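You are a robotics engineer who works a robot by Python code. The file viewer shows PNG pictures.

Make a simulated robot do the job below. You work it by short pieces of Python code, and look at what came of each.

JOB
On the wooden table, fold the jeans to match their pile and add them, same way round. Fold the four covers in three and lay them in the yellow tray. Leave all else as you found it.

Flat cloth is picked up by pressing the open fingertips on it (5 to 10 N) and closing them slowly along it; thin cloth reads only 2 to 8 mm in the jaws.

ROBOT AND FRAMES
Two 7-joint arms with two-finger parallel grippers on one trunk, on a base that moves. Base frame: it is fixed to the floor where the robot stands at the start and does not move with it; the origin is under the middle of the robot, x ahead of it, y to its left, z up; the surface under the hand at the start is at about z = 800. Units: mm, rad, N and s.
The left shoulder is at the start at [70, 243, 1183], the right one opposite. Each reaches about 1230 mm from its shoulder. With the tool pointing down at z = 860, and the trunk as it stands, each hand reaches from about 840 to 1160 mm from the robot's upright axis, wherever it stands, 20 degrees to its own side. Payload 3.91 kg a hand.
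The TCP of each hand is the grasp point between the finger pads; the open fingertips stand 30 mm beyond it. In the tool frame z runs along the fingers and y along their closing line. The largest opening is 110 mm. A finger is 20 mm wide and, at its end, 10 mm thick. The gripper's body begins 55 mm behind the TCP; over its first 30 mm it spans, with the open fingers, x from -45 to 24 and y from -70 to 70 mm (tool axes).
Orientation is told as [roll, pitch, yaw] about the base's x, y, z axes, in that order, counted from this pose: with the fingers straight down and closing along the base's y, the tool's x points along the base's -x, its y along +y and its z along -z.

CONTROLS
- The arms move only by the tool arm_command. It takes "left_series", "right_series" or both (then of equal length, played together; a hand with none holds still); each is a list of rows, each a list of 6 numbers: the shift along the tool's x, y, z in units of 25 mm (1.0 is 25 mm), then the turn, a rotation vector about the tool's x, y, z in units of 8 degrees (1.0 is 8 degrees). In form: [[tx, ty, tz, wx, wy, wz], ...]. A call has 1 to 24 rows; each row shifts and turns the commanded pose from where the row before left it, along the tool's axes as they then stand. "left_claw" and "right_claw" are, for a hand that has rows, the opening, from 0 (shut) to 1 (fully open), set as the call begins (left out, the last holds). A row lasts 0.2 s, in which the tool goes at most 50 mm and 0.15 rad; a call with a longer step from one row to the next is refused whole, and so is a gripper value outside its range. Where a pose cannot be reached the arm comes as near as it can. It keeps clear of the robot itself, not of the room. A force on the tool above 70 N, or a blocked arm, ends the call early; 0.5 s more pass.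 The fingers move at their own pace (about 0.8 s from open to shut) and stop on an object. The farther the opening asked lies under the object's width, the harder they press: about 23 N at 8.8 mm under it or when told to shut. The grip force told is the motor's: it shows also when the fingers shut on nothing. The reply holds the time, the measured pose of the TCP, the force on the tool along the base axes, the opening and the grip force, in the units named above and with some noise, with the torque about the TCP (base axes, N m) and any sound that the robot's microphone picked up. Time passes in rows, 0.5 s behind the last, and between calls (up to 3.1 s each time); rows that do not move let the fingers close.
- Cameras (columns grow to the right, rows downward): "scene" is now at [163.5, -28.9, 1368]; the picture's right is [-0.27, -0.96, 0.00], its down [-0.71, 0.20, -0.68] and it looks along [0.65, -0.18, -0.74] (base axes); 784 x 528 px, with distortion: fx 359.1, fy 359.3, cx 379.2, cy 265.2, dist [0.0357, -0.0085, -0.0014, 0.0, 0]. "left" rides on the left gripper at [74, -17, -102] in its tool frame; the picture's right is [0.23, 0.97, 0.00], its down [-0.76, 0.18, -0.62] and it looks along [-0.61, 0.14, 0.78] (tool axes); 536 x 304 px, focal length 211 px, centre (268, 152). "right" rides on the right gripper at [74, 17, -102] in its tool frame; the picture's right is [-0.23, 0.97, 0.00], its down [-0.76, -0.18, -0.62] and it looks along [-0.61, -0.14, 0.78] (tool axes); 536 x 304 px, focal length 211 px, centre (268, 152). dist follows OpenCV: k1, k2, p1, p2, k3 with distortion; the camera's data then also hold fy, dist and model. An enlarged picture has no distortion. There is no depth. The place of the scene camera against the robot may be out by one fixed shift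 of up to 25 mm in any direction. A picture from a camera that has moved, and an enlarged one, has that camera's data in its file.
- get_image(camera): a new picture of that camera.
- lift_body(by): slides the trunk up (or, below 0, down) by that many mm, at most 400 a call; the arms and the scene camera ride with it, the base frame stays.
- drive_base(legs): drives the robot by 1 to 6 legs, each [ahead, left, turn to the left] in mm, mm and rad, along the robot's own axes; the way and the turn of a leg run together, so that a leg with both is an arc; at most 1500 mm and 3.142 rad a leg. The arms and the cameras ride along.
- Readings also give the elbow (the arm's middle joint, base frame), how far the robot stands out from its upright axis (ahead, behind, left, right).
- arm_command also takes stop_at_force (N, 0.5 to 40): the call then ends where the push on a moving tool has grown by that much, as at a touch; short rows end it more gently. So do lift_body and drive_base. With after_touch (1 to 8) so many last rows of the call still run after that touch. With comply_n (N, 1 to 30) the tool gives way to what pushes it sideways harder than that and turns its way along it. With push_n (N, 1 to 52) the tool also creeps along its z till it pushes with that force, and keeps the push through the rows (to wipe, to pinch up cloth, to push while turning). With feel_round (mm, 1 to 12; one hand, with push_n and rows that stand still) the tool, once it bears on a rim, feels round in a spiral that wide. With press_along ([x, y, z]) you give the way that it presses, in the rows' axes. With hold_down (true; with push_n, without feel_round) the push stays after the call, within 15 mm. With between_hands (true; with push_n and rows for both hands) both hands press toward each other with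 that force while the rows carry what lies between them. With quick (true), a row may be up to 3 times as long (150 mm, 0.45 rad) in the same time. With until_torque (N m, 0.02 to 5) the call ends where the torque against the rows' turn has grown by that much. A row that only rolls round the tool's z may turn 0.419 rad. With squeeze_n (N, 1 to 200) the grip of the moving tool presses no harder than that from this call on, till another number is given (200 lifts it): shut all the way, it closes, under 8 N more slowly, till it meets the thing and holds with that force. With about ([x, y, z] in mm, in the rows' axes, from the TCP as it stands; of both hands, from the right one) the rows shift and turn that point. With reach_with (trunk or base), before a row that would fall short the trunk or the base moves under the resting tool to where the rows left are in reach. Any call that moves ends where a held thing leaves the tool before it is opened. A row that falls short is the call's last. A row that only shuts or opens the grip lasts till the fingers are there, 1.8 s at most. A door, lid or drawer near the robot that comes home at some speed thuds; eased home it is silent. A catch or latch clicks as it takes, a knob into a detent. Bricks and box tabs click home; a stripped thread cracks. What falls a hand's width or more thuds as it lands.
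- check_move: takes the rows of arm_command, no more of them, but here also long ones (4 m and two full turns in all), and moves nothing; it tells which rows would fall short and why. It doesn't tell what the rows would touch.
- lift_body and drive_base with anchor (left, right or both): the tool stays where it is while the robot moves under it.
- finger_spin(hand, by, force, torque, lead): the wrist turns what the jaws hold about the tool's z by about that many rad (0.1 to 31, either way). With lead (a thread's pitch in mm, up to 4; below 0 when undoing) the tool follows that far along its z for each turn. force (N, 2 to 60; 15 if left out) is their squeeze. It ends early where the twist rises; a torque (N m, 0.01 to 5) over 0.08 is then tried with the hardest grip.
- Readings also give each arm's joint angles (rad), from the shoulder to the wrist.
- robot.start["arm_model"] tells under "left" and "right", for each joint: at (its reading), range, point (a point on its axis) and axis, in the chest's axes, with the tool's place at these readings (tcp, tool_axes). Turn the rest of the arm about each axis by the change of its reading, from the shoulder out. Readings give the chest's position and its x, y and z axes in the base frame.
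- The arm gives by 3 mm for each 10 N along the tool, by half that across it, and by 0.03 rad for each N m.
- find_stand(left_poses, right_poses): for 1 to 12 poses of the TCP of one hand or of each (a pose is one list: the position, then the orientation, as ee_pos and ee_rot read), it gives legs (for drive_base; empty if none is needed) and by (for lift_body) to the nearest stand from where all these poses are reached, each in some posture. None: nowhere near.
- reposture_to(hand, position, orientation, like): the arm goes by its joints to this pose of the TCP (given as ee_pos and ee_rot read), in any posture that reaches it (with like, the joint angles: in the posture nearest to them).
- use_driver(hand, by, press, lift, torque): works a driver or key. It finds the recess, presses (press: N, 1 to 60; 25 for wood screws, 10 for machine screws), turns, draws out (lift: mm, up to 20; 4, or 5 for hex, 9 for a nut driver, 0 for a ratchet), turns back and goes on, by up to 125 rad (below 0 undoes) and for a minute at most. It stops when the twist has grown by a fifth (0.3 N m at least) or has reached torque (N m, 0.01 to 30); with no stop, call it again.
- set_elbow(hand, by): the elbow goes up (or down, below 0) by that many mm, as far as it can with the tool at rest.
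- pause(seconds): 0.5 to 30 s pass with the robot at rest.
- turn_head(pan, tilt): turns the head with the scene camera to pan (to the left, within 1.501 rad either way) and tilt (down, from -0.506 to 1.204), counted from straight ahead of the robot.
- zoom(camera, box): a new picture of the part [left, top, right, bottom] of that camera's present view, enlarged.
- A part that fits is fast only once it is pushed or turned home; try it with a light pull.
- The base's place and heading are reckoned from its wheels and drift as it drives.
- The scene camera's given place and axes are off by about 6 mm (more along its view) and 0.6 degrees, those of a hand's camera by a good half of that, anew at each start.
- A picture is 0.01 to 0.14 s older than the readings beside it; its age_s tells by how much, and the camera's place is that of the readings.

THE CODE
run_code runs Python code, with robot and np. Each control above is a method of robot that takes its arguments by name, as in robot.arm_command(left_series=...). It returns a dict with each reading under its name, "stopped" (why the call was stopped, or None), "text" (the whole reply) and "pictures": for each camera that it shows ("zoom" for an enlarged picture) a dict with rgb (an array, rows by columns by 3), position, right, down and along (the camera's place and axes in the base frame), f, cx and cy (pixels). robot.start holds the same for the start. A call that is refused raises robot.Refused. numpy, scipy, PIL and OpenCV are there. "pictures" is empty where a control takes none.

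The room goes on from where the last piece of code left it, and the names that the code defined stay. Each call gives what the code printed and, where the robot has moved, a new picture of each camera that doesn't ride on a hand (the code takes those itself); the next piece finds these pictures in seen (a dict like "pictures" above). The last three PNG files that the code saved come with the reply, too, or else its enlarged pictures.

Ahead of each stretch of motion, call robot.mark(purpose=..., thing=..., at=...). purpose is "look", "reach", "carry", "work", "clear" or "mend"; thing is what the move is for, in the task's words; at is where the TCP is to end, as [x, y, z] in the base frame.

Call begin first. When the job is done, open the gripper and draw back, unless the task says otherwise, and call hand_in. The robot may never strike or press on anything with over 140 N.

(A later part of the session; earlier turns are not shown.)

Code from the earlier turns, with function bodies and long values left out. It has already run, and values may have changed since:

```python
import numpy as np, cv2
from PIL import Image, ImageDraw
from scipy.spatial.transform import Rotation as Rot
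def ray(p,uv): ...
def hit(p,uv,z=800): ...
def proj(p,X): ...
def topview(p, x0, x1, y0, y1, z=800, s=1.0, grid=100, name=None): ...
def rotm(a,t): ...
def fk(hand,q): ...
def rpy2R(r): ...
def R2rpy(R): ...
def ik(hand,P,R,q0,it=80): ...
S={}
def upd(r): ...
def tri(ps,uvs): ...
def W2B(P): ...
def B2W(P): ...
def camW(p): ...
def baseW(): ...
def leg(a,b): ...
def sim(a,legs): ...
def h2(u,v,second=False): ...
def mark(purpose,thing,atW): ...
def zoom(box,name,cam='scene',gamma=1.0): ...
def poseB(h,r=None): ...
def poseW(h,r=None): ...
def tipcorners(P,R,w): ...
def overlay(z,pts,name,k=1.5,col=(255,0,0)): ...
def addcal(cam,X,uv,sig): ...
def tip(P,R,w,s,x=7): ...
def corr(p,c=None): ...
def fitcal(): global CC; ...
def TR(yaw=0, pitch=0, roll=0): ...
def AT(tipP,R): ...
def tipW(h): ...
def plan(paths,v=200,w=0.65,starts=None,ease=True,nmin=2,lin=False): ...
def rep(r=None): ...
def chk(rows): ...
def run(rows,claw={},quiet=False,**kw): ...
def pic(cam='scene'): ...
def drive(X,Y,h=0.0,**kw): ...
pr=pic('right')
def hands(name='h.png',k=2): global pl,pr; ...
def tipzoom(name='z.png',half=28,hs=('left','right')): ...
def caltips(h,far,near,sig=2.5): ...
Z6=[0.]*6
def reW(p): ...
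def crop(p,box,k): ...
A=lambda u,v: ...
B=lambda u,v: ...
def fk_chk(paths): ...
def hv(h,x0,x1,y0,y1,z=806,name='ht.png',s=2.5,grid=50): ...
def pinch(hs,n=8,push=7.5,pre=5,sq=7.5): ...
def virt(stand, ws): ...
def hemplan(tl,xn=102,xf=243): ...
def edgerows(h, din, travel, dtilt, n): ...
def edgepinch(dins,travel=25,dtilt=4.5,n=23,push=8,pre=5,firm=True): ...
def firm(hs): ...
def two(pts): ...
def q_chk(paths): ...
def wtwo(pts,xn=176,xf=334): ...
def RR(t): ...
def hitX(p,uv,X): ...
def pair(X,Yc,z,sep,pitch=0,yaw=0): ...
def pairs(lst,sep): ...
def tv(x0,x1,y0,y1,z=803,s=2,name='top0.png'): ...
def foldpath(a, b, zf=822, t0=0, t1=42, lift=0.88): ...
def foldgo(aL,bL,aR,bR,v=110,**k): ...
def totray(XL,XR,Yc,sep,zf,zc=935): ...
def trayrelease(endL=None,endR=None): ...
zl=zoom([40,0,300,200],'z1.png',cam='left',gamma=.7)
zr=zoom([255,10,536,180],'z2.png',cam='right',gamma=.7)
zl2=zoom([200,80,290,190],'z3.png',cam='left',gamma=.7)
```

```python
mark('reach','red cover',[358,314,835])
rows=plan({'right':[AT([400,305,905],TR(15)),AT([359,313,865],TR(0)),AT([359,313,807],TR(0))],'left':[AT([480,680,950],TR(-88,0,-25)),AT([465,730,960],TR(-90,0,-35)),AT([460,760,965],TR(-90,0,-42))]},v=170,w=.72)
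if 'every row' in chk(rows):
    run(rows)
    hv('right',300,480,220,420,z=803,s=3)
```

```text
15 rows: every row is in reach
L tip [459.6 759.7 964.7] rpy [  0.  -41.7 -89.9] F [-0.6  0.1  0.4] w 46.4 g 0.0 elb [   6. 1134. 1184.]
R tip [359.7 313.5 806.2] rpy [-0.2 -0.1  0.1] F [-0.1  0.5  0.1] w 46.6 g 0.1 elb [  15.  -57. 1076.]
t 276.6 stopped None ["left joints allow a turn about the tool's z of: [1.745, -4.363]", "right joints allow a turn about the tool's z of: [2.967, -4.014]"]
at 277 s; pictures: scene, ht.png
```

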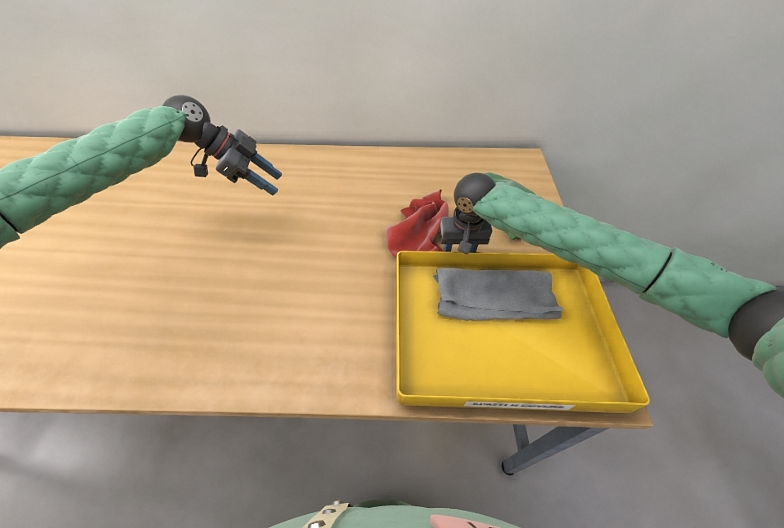

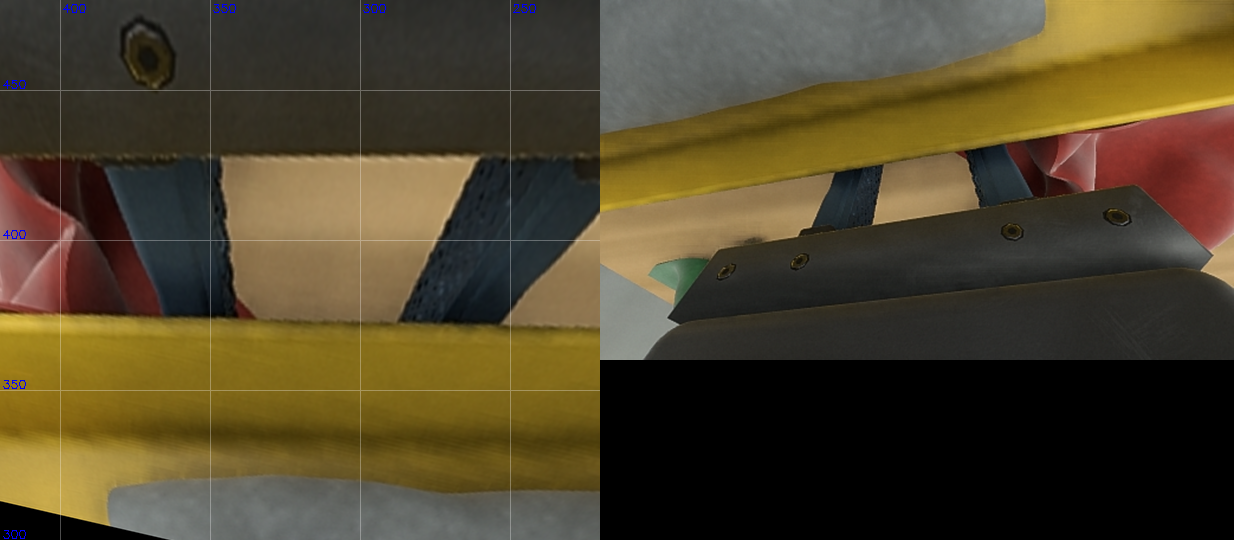

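```python
def softpinch(hs,push=6,pre=3):
    run({h:[Z6]*pre for h in hs},push_n=push,quiet=True)
    run({h:[Z6]*3 for h in hs},claw={h:0 for h in hs},push_n=push,squeeze_n=7.5,quiet=True)
    return run({h:[Z6]*1 for h in hs},claw={h:0 for h in hs},squeeze_n=12)
mark('work','red cover',[359,313,832])
softpinch(['right'])
if S['right_width']>1.2:
    mark('carry','red cover',[470,480,1300])
    rows=plan({'right':[AT([385,325,900],TR(5)),AT([450,400,1080],TR(45)),AT([470,480,1270],TR(90))]},v=190,w=.72)
    if 'every row' in chk(rows): run(rows)
    hands(); zc=corr(zoom([270,20,490,260],'z.png'))
```

```text
L tip [459.9 759.8 965.4] rpy [  0.1 -41.8 -89.9] F [-0.6  0.2  0.6] w 46.4 g 0.0 elb [   6. 1133. 1184.]
R tip [360.  313.4 801.7] rpy [ 0.  -0.1  0.1] F [-1.4  0.3  8. ] w 2.9 g 11.8 elb [  14.  -55. 1073.]
t 282.1 stopped None ['left_mean force: [0.31, 0.52, 0.52]', 'right_mean force: [0.65, 1.09, 6.82]', "right joints allow a turn about the tool's z of: [2.967, -4.014]"]
15 rows: every row is in reach
L tip [460.  759.9 965.2] rpy [  0.  -41.8 -89.9] F [-0.4  0.2  0.4] w 46.4 g 0.0 elb [   5. 1135. 1183.]
R tip [ 469.8  480.3 1266.9] rpy [ 0.   0.2 89.8] F [-0.1  0.1 -0.6] w 2.9 g 10.7 elb [ 200.   60. 1388.]
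t 286.3 stopped None ["right joints allow a turn about the tool's z of: [3.491, -2.443]"]
at 287 s; pictures: scene, h.png, z.png
```

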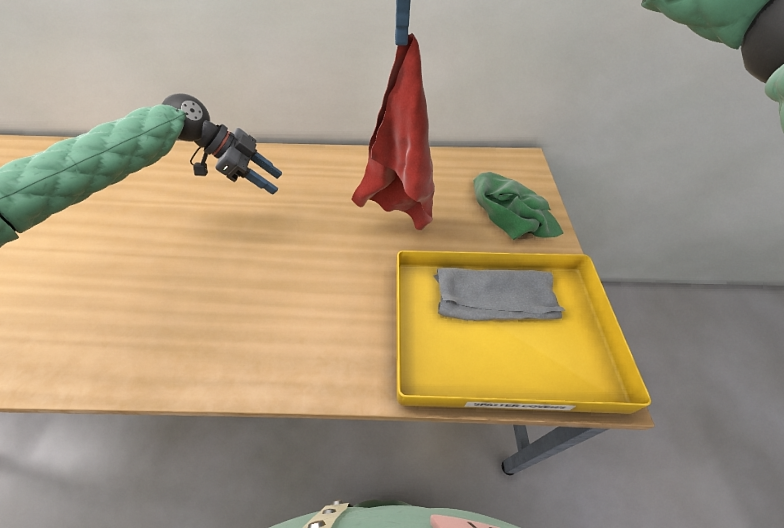

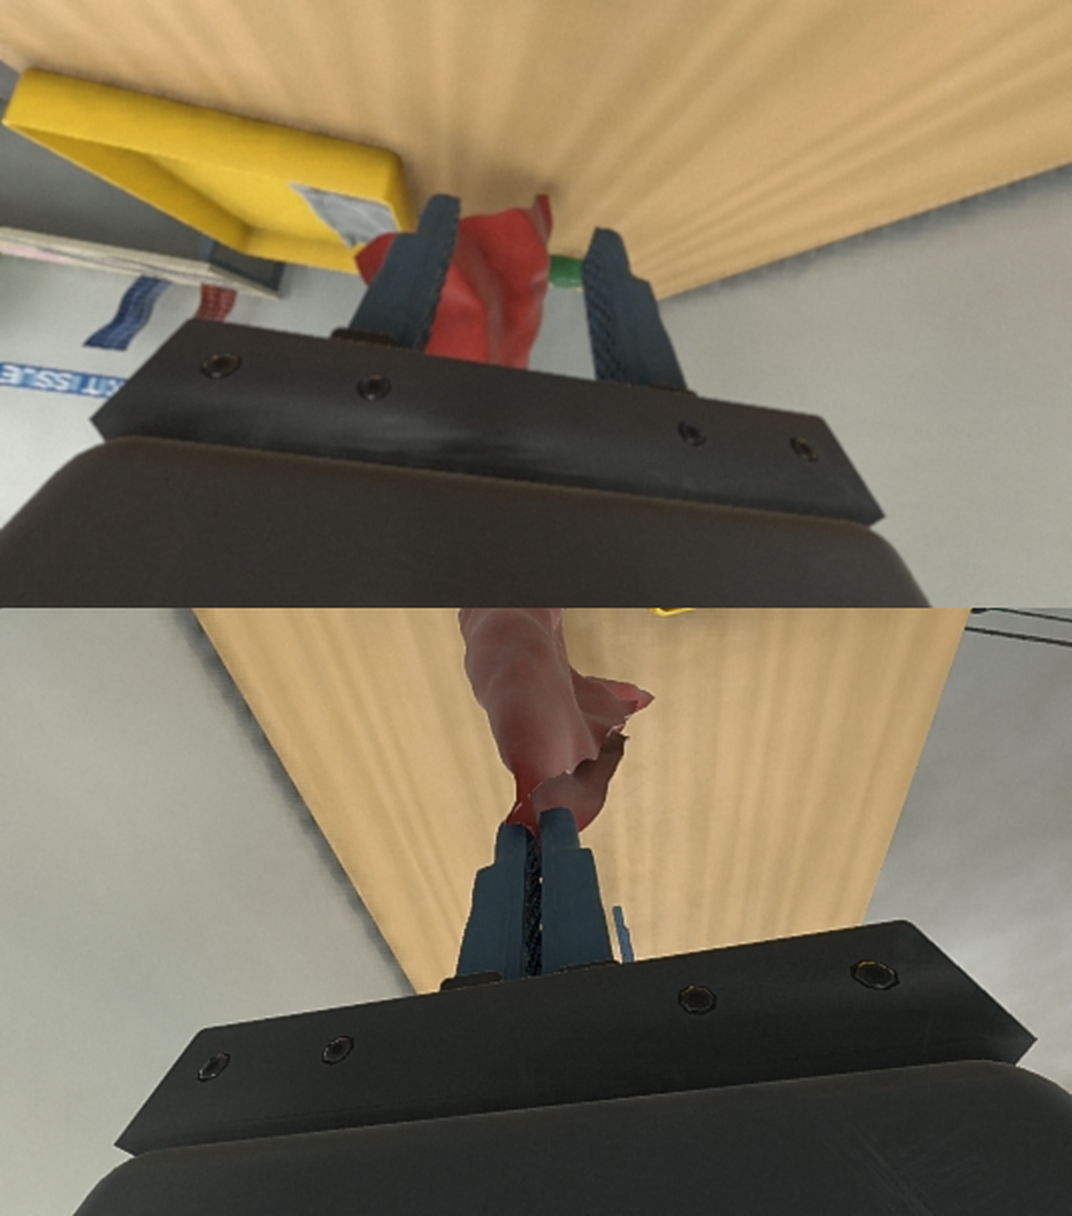

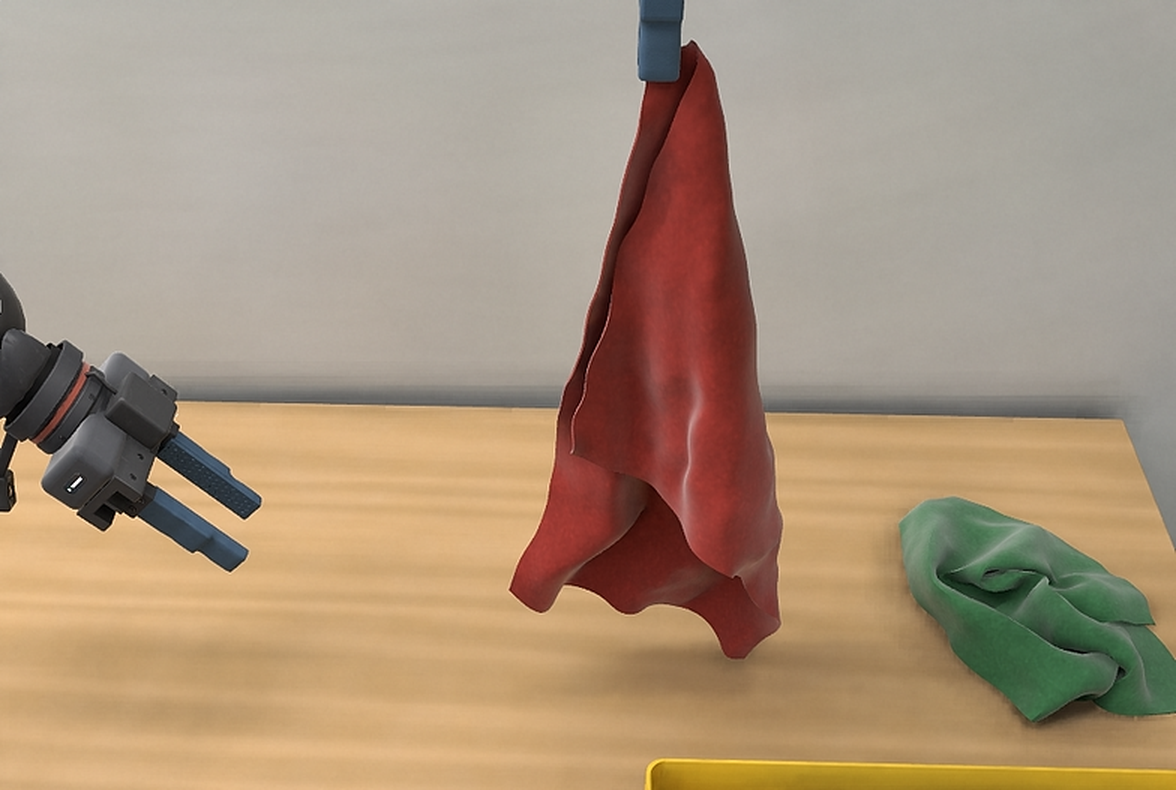

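```python
zs=corr(zoom([340,130,440,235],'z1.png',gamma=.8))
zr=zoom([225,0,345,125],'z2.png',cam='right',gamma=.6)
zl=zoom([165,85,295,195],'z3.png',cam='left',gamma=.7)
```

```text
at 291 s; pictures: z1.png, z2.png, z3.png
```

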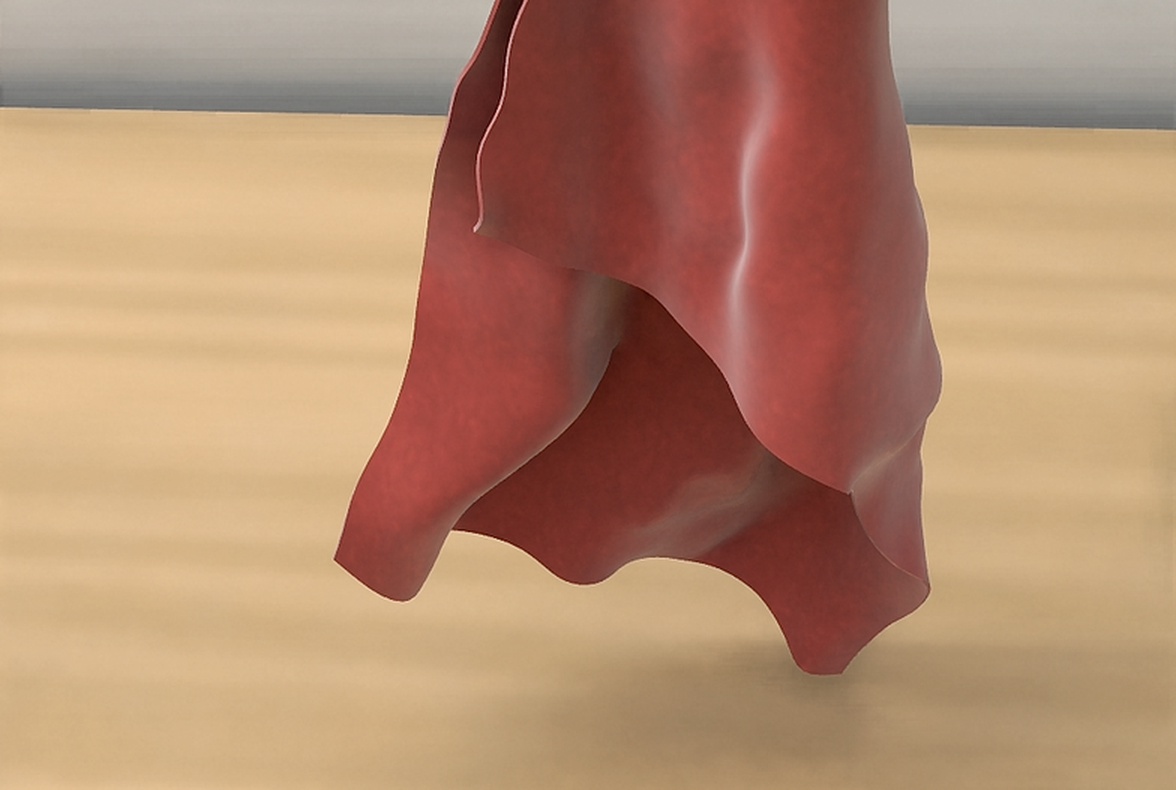

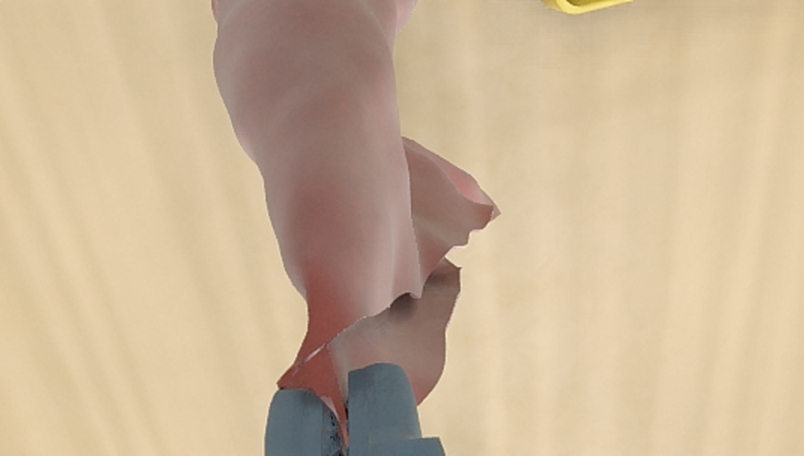

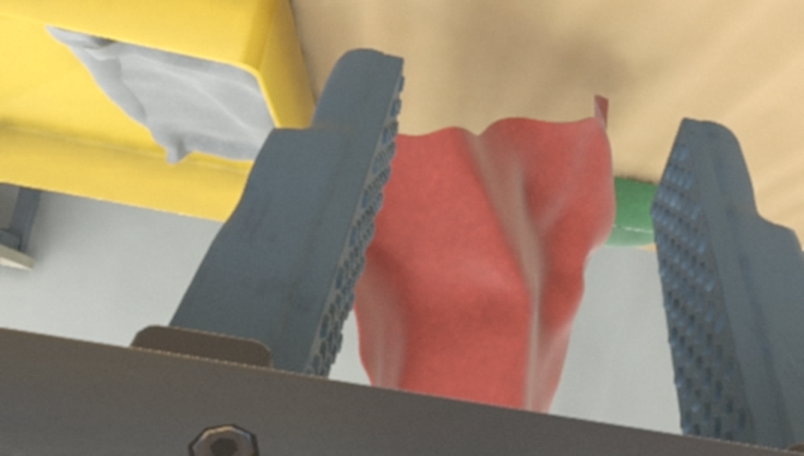

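```python
zs2=corr(zoom([340,130,440,235],'z1.png',gamma=.8))
print('diff',np.abs(zs2['rgb'].astype(float)-zs['rgb']).mean(),np.percentile(np.abs(zs2['rgb'].astype(float)-zs['rgb']).max(2),99.5))
def epi(p1,uv1,p2,curve):
    # best match of a point along a polyline in the other picture
    c=np.array(curve,float); t=np.linspace(0,len(c)-1,200); cc=np.stack([np.interp(t,np.arange(len(c)),c[:,j]) for j in(0,1)],1)
    rs=[tri([p1,p2],[B(*uv1),B(*x)]) for x in cc]; i=int(np.argmin([r[1][0] for r in rs])); return rs[i][0].round(),rs[i][1][0],cc[i].round()
print(tri([zs,zr],[B(476,230),B(500,213)])); print(tri([zs,zr],[B(335,558),B(460,266)]))
print(tri([zs,zr],[B(476,230),B(460,266)])); print(tri([zs,zr],[B(335,558),B(500,213)]))
for uv in[(560,265),(650,292)]: print(epi(zs,uv,zr,[(500,213),(470,175),(435,150),(403,137)]))
for uv in[(480,160),(505,80)]: print(epi(zs,uv,zr,[(500,213),(470,232),(465,245),(450,250),(425,280)]))
```

```text
diff 9.420180975616052 131.0
(array([ 410.68119567,  513.33557884, 1071.2191417 ]), [10.3, 10.3])
(array([418.4930102 , 566.81526379, 942.55299835]), [2.2, 2.2])
(array([ 427.12417373,  523.25935515, 1062.40773301]), [0.2, 0.2])
(array([396.40428498, 551.97060239, 958.73926333]), [15.6, 15.6])
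(array([ 411.,  500., 1063.]), 0.0, array([491., 202.]))
(array([ 441.,  474., 1031.]), 0.8, array([403., 137.]))
(array([ 443.,  522., 1074.]), 0.5, array([425., 280.]))
(array([ 444.,  514., 1099.]), 1.4, array([425., 280.]))
at 295 s; pictures: z1.png
```

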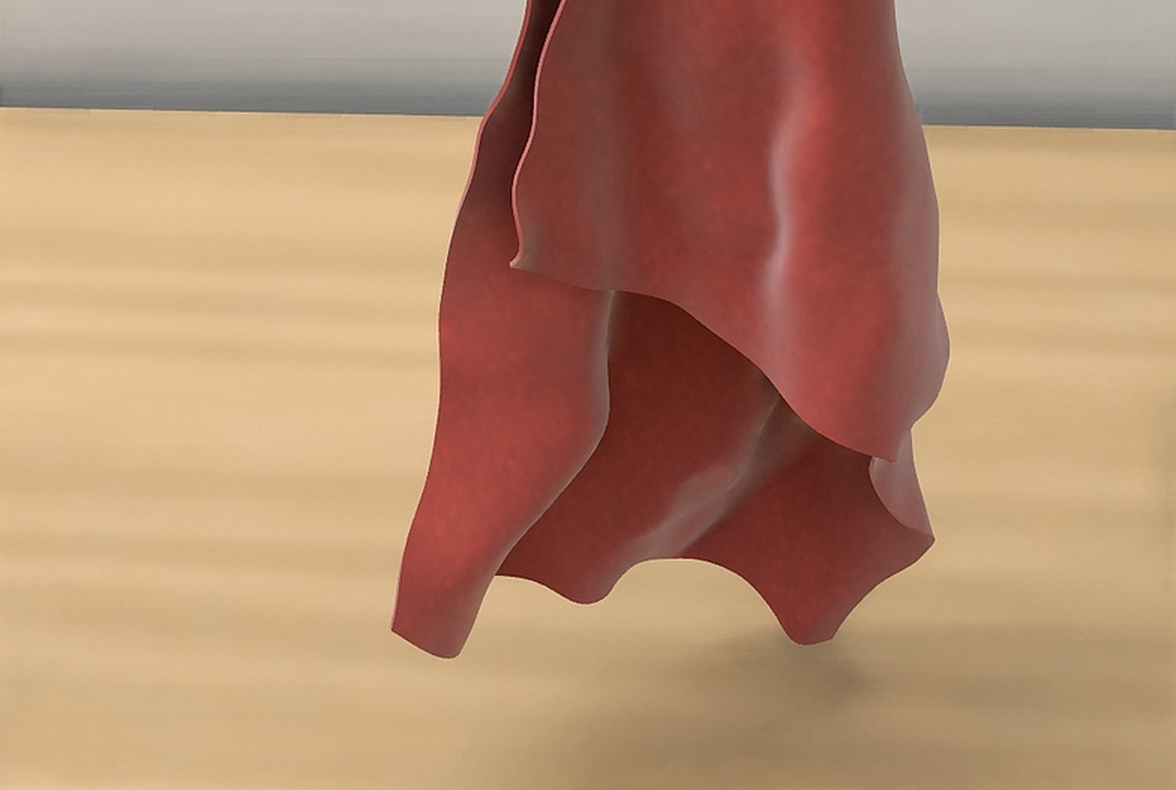

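```python
import inspect
print(tipW('left'),tipW('right'))
hands()
```

```text
[459.99201849 759.88940736 965.22477302] [ 469.77623806  480.26276699 1266.90024   ]
at 298 s; pictures: h.png
```

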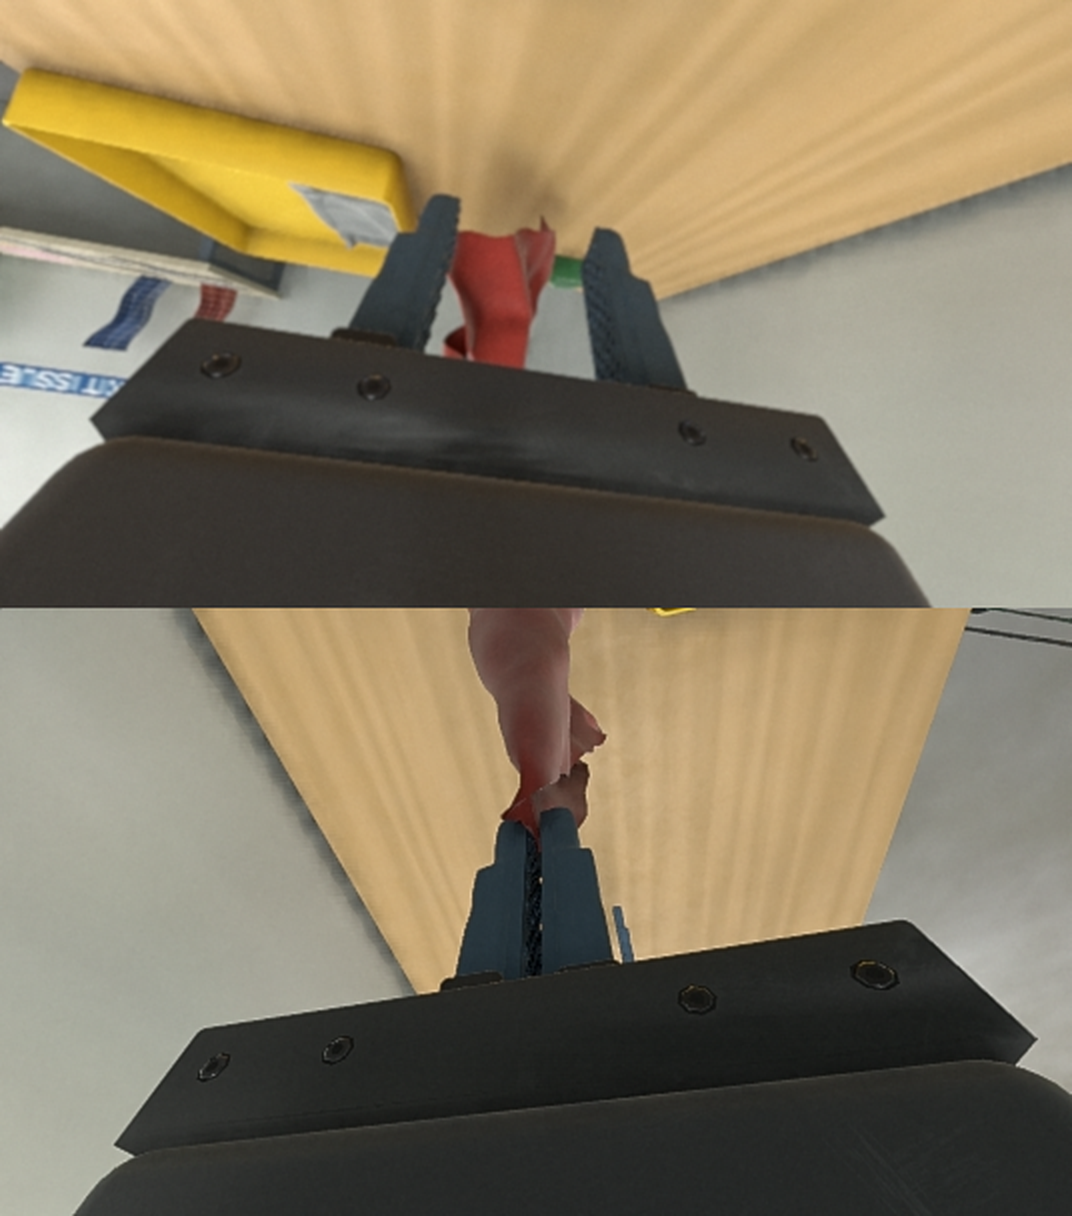

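```python
q=pic(); Image.fromarray(q['rgb']).resize((1176,792),Image.LANCZOS).save('s.png')
c=proj(q,[[470,480,1290],[440,500,820]]); print(c)
```

```text
[[400.3092734   30.46124857]
 [384.80250642 232.13448849]]
at 299 s; pictures: s.png
```

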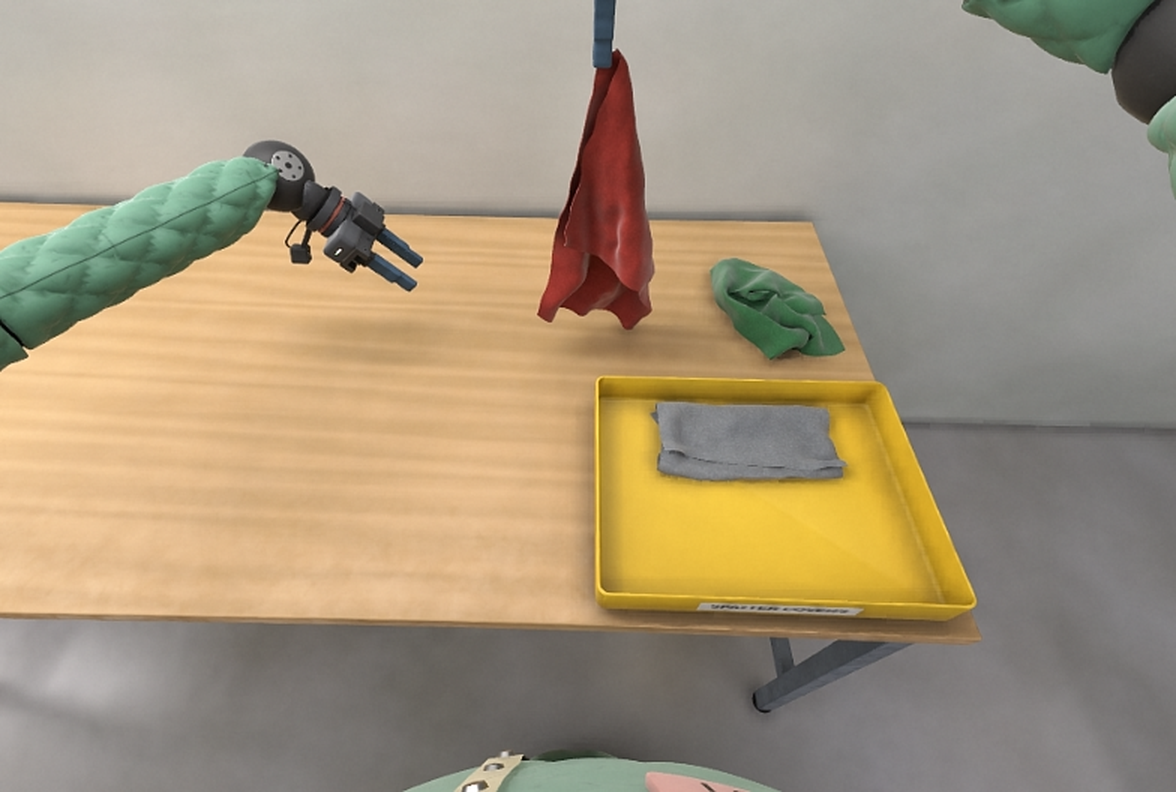

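```python
z1=corr(zoom([330,20,470,235],'z1.png',gamma=0.8))
z2=zoom([190,70,330,200],'z2.png',cam='left',gamma=0.8)
z3=zoom([200,0,340,130],'z3.png',cam='right',gamma=0.7)
```

```text
at 299 s; pictures: z1.png, z2.png, z3.png
```

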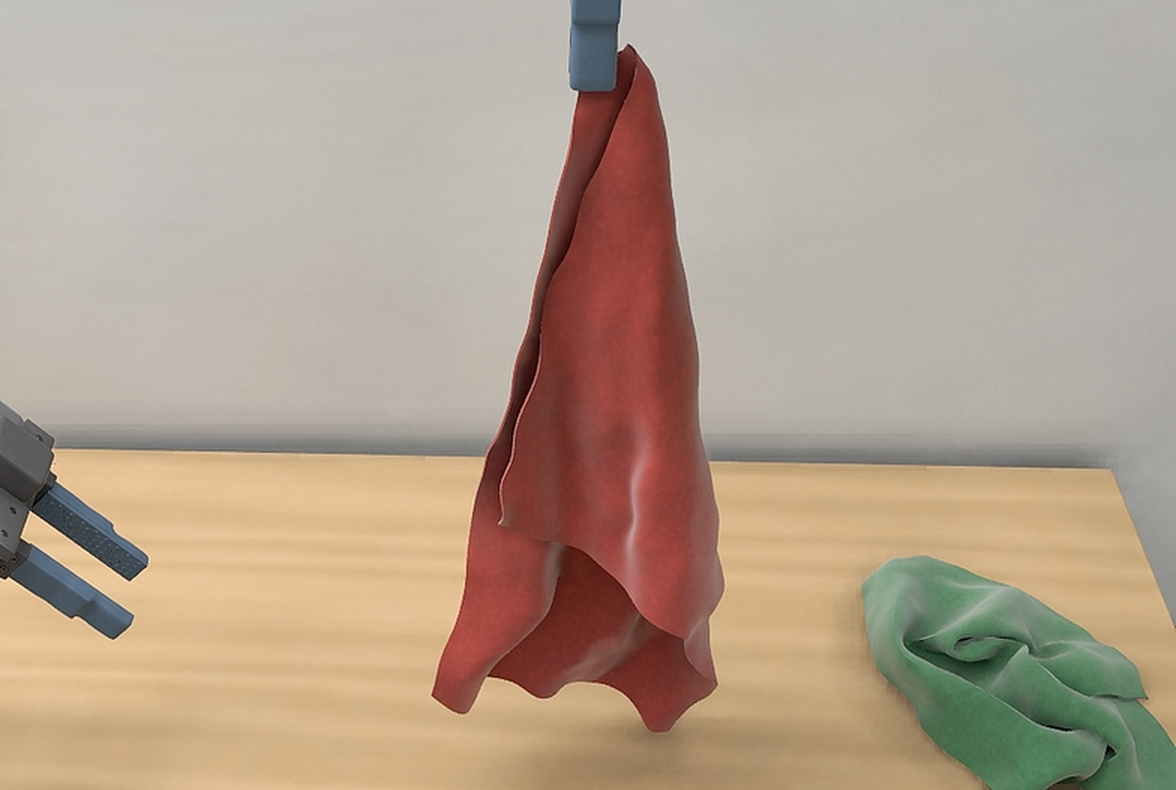

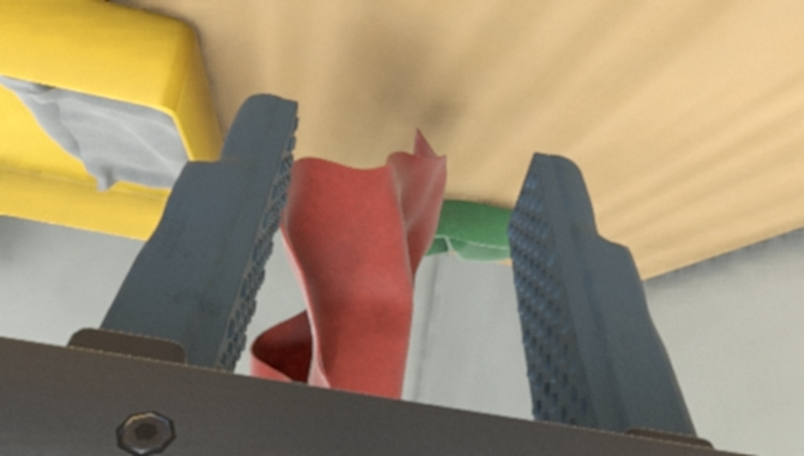

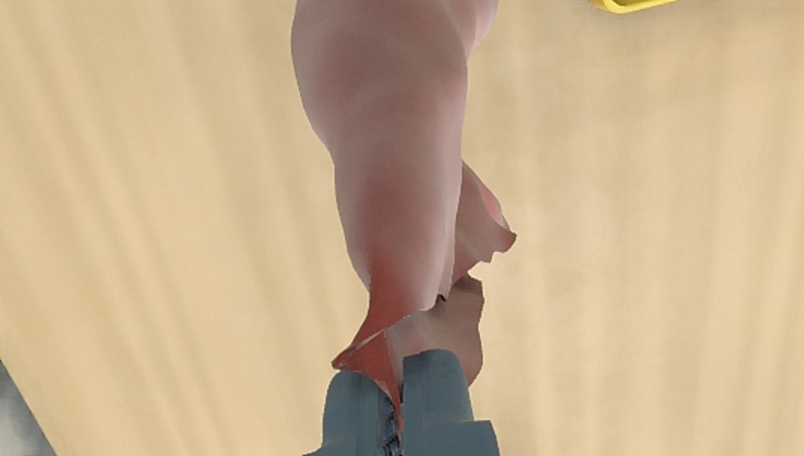

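```python
upd(robot.pause(seconds=6))
ims=[]
for i in range(6):
    z=robot.zoom(camera='scene',box=[345,110,455,225])['pictures']['zoom']
    ims.append(z['rgb'][:,130:650]); 
print(ims[0].shape)
Image.fromarray(np.vstack([np.hstack(ims[:3]),np.hstack(ims[3:])])).save('ser.png')
```

```text
(527, 520, 3)
at 306 s; pictures: scene, ser.png
```

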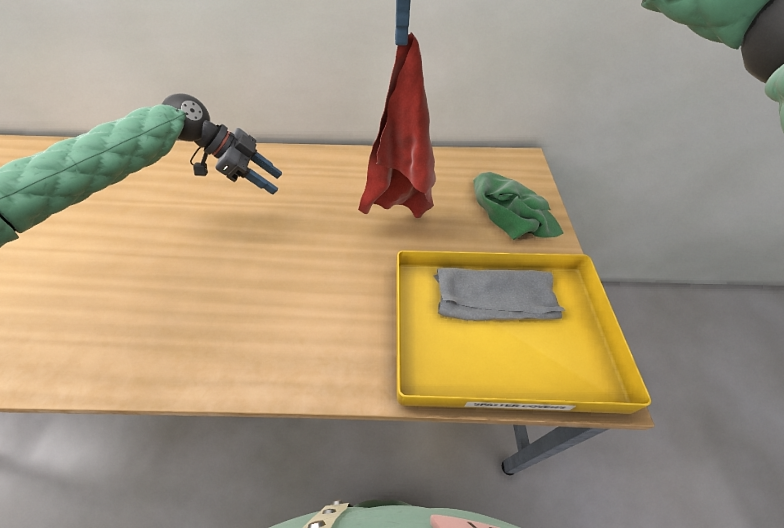

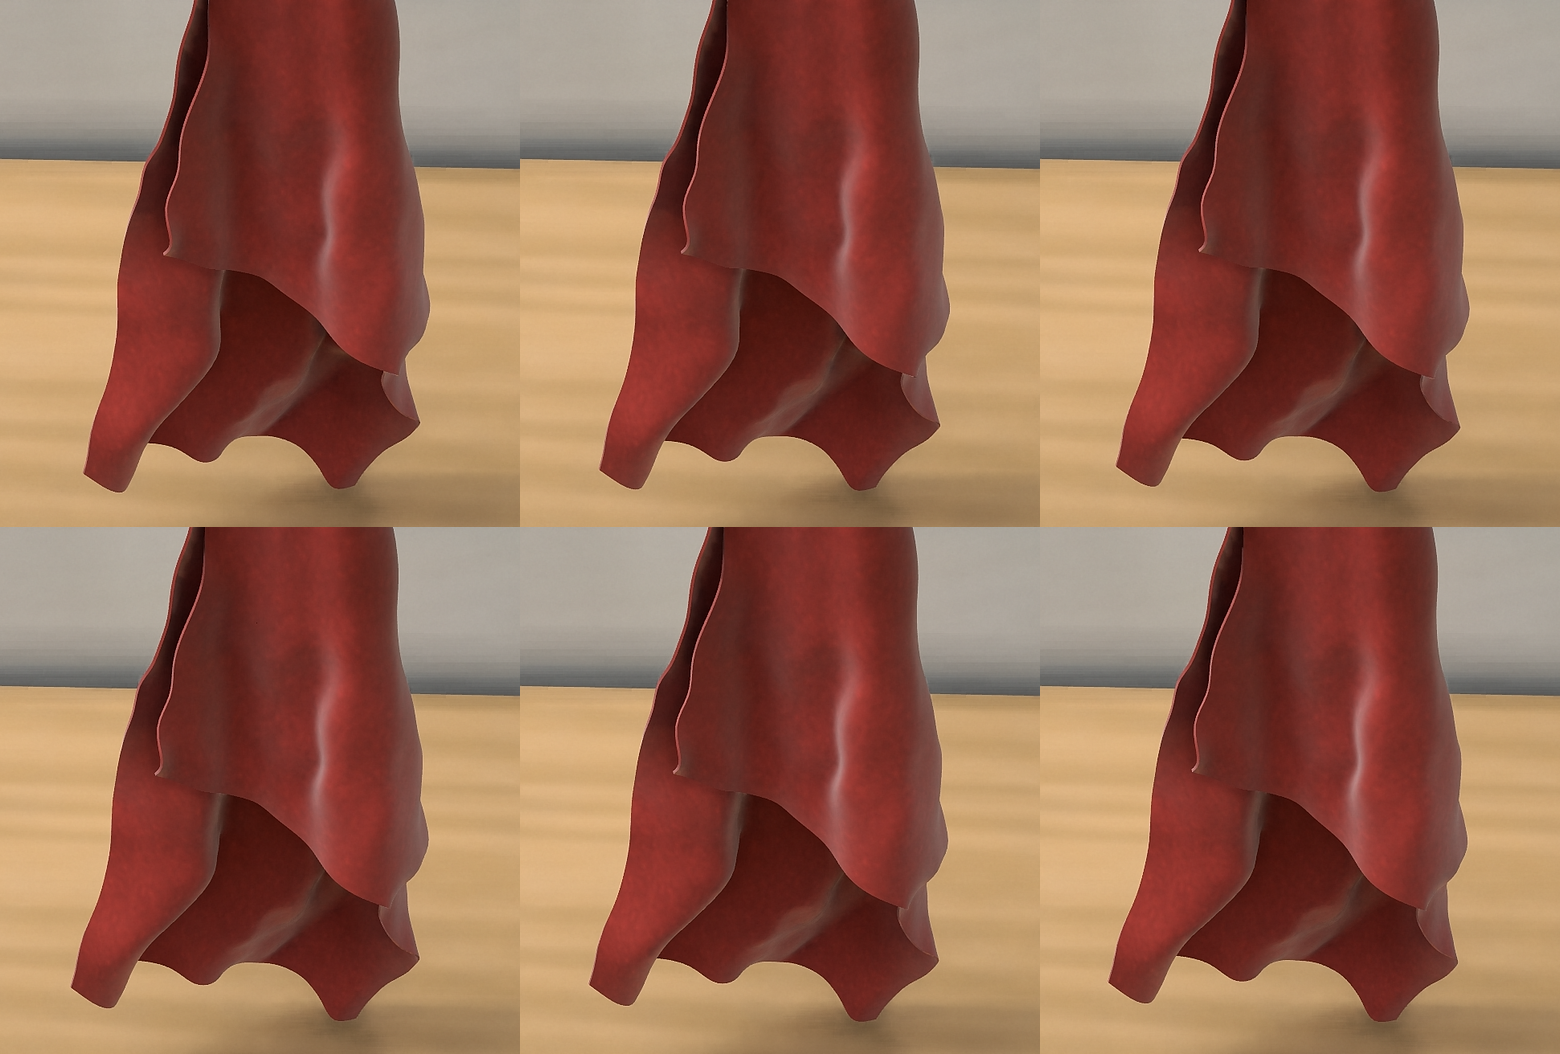

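```python
z1=corr(zoom([330,20,470,235],'z1.png',gamma=0.8))
z2=zoom([190,70,330,200],'z2.png',cam='left',gamma=0.8)
z3=zoom([200,0,340,130],'z3.png',cam='right',gamma=0.7)
for P in [(415,520,1067),(418,567,943),(441,474,1031)]:
    print(P,[(proj(z,[P])[0]*1.5).round() for z in (z1,z2,z3)])
def RL(psi,rho): return Rot.from_euler('z',psi,degrees=True).as_matrix()@TR(-90,0,-rho)
for psi,rho in[(0,70),(25,70),(45,70),(25,85),(45,85),(45,55)]:
    print(psi,rho,q_chk({'left':[AT((380,620,1085),RL(psi,rho)),AT((425,505,1070),RL(psi,rho))]}))
print(S['left_joints'] if 'left_joints' in S else S.keys())
```

```text
(415, 520, 1067) [array([501., 520.]), array([223., 502.]), array([537., 245.])]
(418, 567, 943) [array([428., 676.]), array([274., 237.]), array([510., 259.])]
(441, 474, 1031) [array([580., 542.]), array([291., 432.]), array([455., 130.])]
0 70 OK
25 70 OK
45 70 OK
25 85 OK
45 85 OK
45 55 OK
dict_keys(['stopped', 'time', 'left_ee_pos', 'left_ee_rot', 'left_wrist_force', 'left_wrist_torque', 'left_width', 'left_gripper_force', 'left_joint angles', 'left_elbow', 'right_ee_pos', 'right_ee_rot', 'right_wrist_force', 'right_wrist_torque', 'right_width', 'right_gripper_force', 'right_joint angles', 'right_elbow', 'trunk travel left (down, up)', 'robot x, y, heading', 'stands out', 'chest position', 'chest axes', 'head pan, tilt', 'arm_model', 'cut short', "left joints allow a turn about the tool's z of", "right joints allow a turn about the tool's z of", 'left_mean force', 'right_mean force'])
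at 306 s; pictures: scene, z1.png, z2.png, z3.png
```

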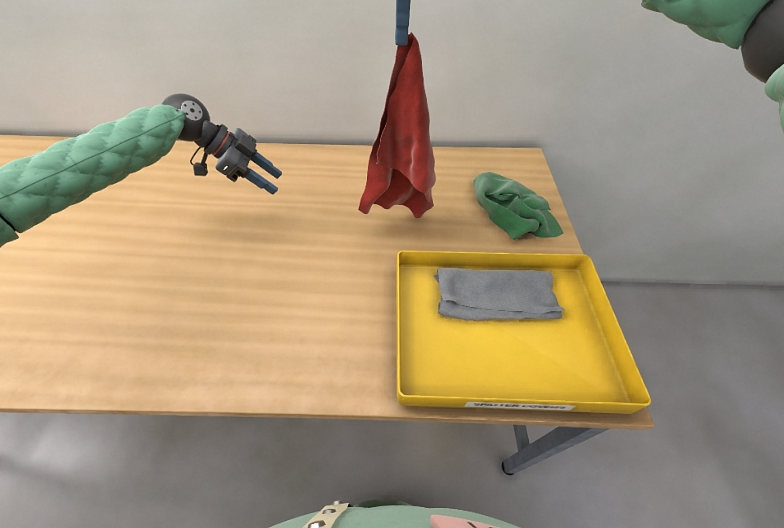

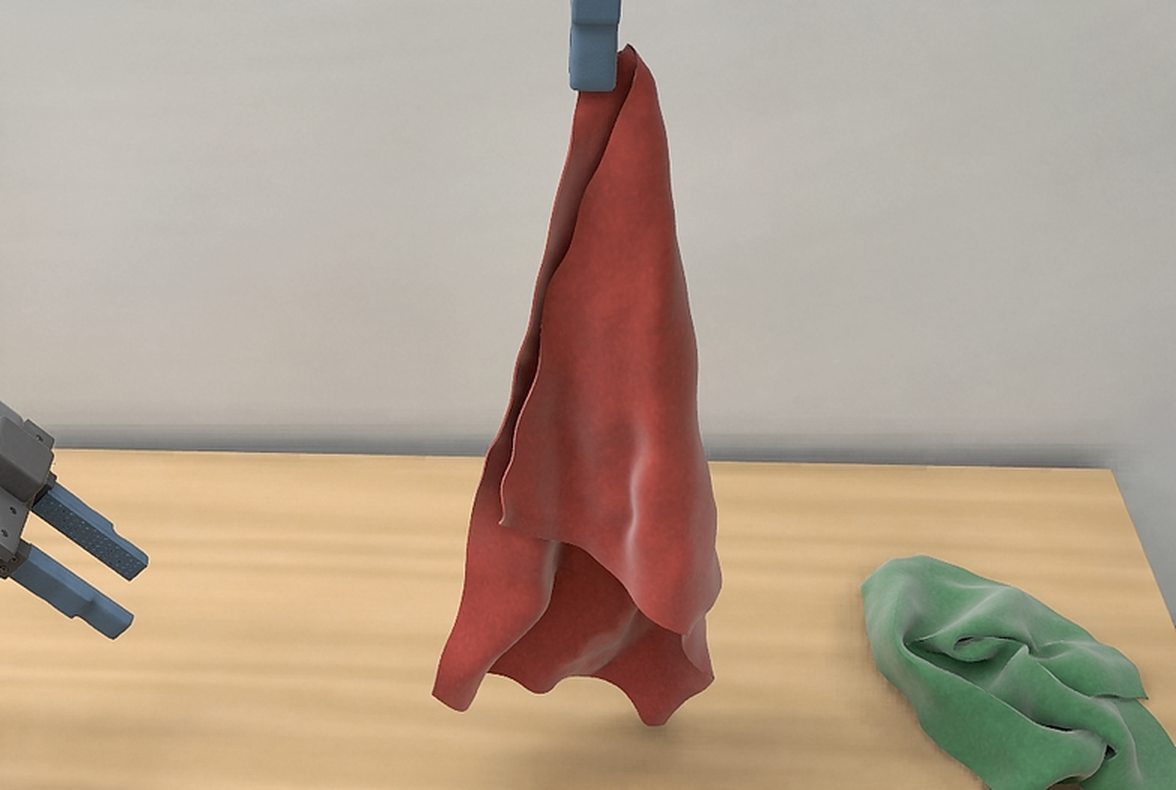

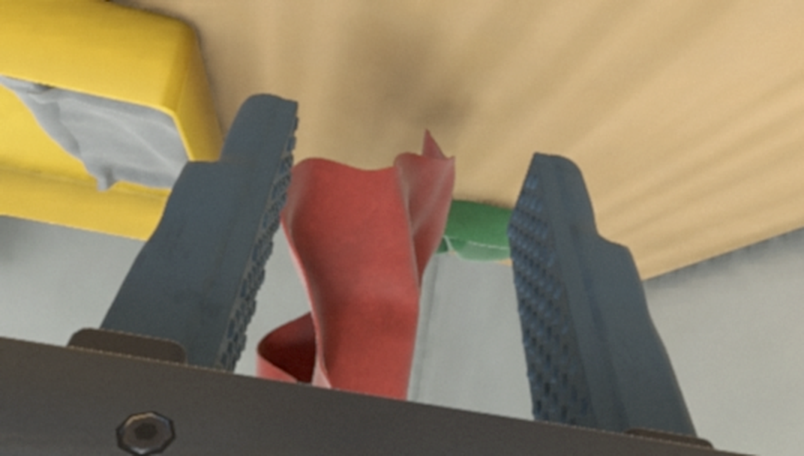

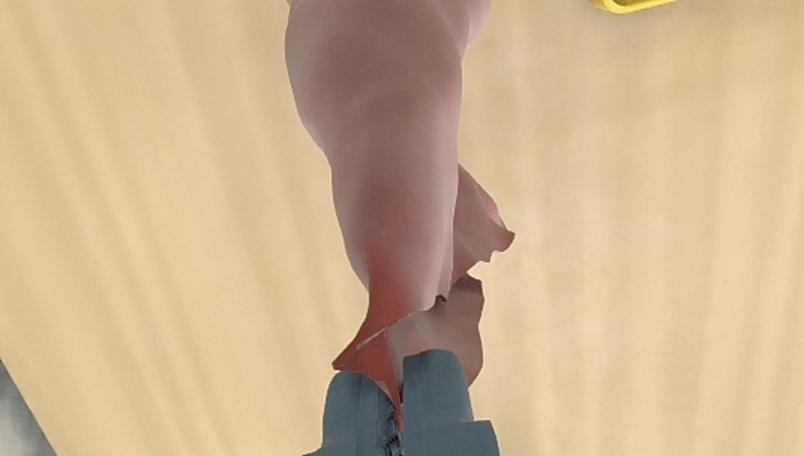

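```python
C,e=tri([z1,z3],[B(501,523),B(514,235)]); print(C,e)
R=RL(35,75); pre=C+np.array([0,0,8])-R[:,2]*70
print(pre)
mark('reach','red cover',AT(pre,R)[0])
rows=plan({'left':[AT(pre-R[:,2]*50+[0,0,-5],RL(28,68)),AT(pre,R)]},v=170)
if 'every row' in chk(rows): run(rows,claw={'left':0.3})
z1=corr(zoom([290,60,470,235],'z1.png',gamma=0.8))
z2=zoom([170,40,370,200],'z2.png',cam='left',gamma=0.8)
z3=zoom([200,0,400,160],'z3.png',cam='right',gamma=0.7)
```

```text
[ 424.27725771  518.46408966 1057.35230997] [2.3, 2.3]
[ 385.49499719  573.85089773 1083.46964313]
10 rows: every row is in reach
L tip [ 385.4  573.7 1083.5] rpy [  0.1 -75.3 -55.2] F [-0.3 -0.9  0.2] w 32.9 g 0.0 elb [ -57. 1138. 1115.]
R tip [ 469.6  479.9 1266.8] rpy [ 0.   0.2 89.8] F [-0.3  0.3 -0.6] w 2.9 g 11.3 elb [ 199.   61. 1389.]
t 309.0 stopped None ["left joints allow a turn about the tool's z of: [5.76, -3.84]"]
at 310 s; pictures: scene, z1.png, z2.png, z3.png
```

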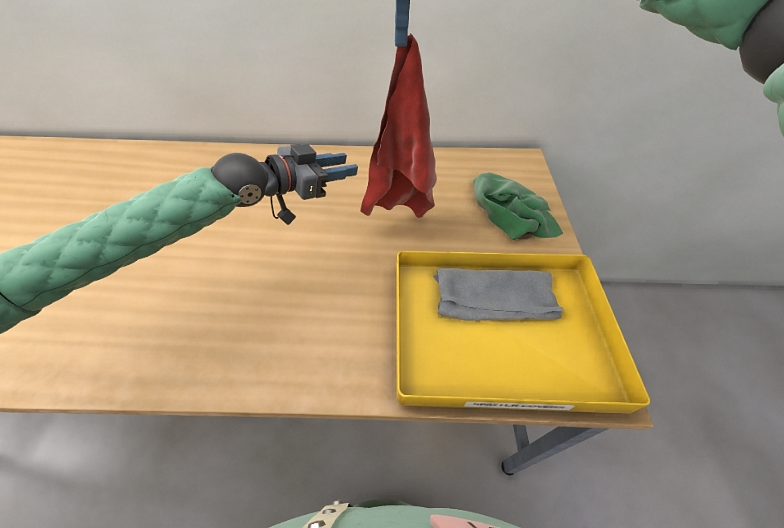

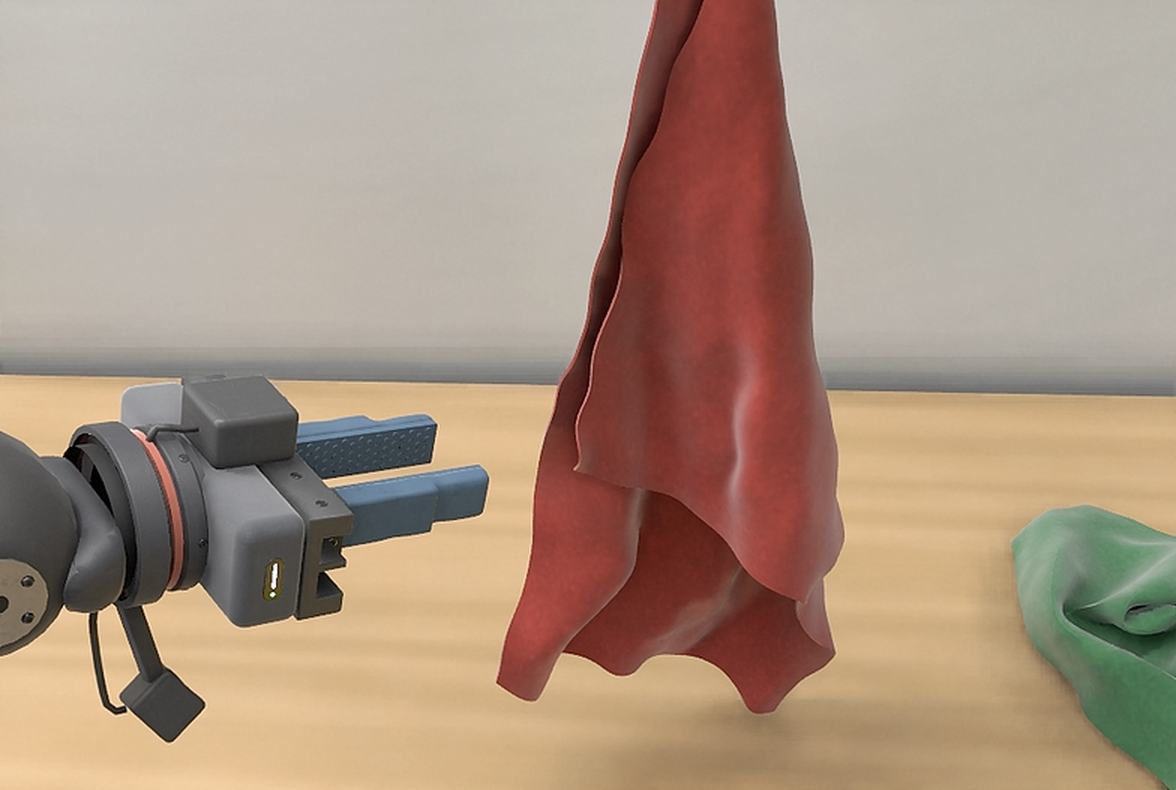

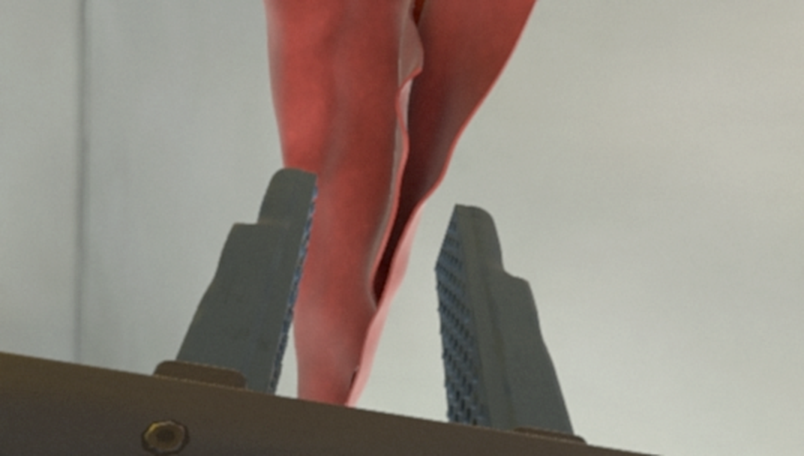

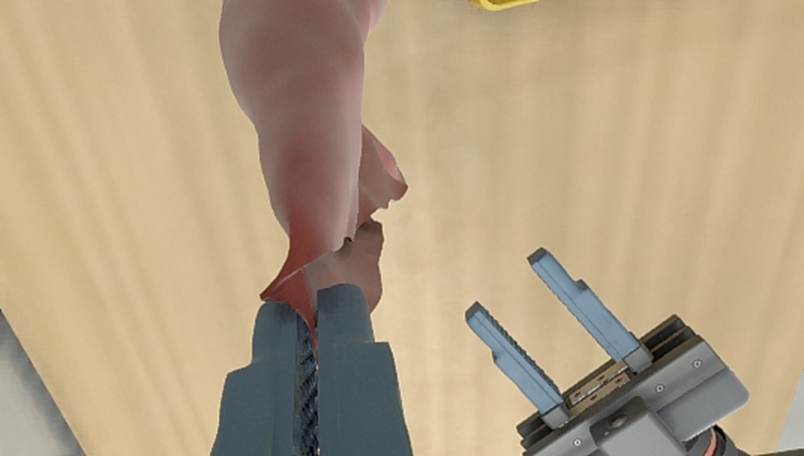

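```python
z1=corr(zoom([290,60,470,235],'z1.png',gamma=0.8))
z2=zoom([200,0,370,130],'z2.png',cam='left',gamma=0.7)
z3=zoom([220,20,360,120],'z3.png',cam='right',gamma=0.7)
print([(proj(z,[C])[0]*1.5).round() for z in (z1,z2,z3)])
```

```text
[array([576., 467.]), array([349., 263.]), array([455., 220.])]
at 310 s; pictures: z1.png, z2.png, z3.png
```

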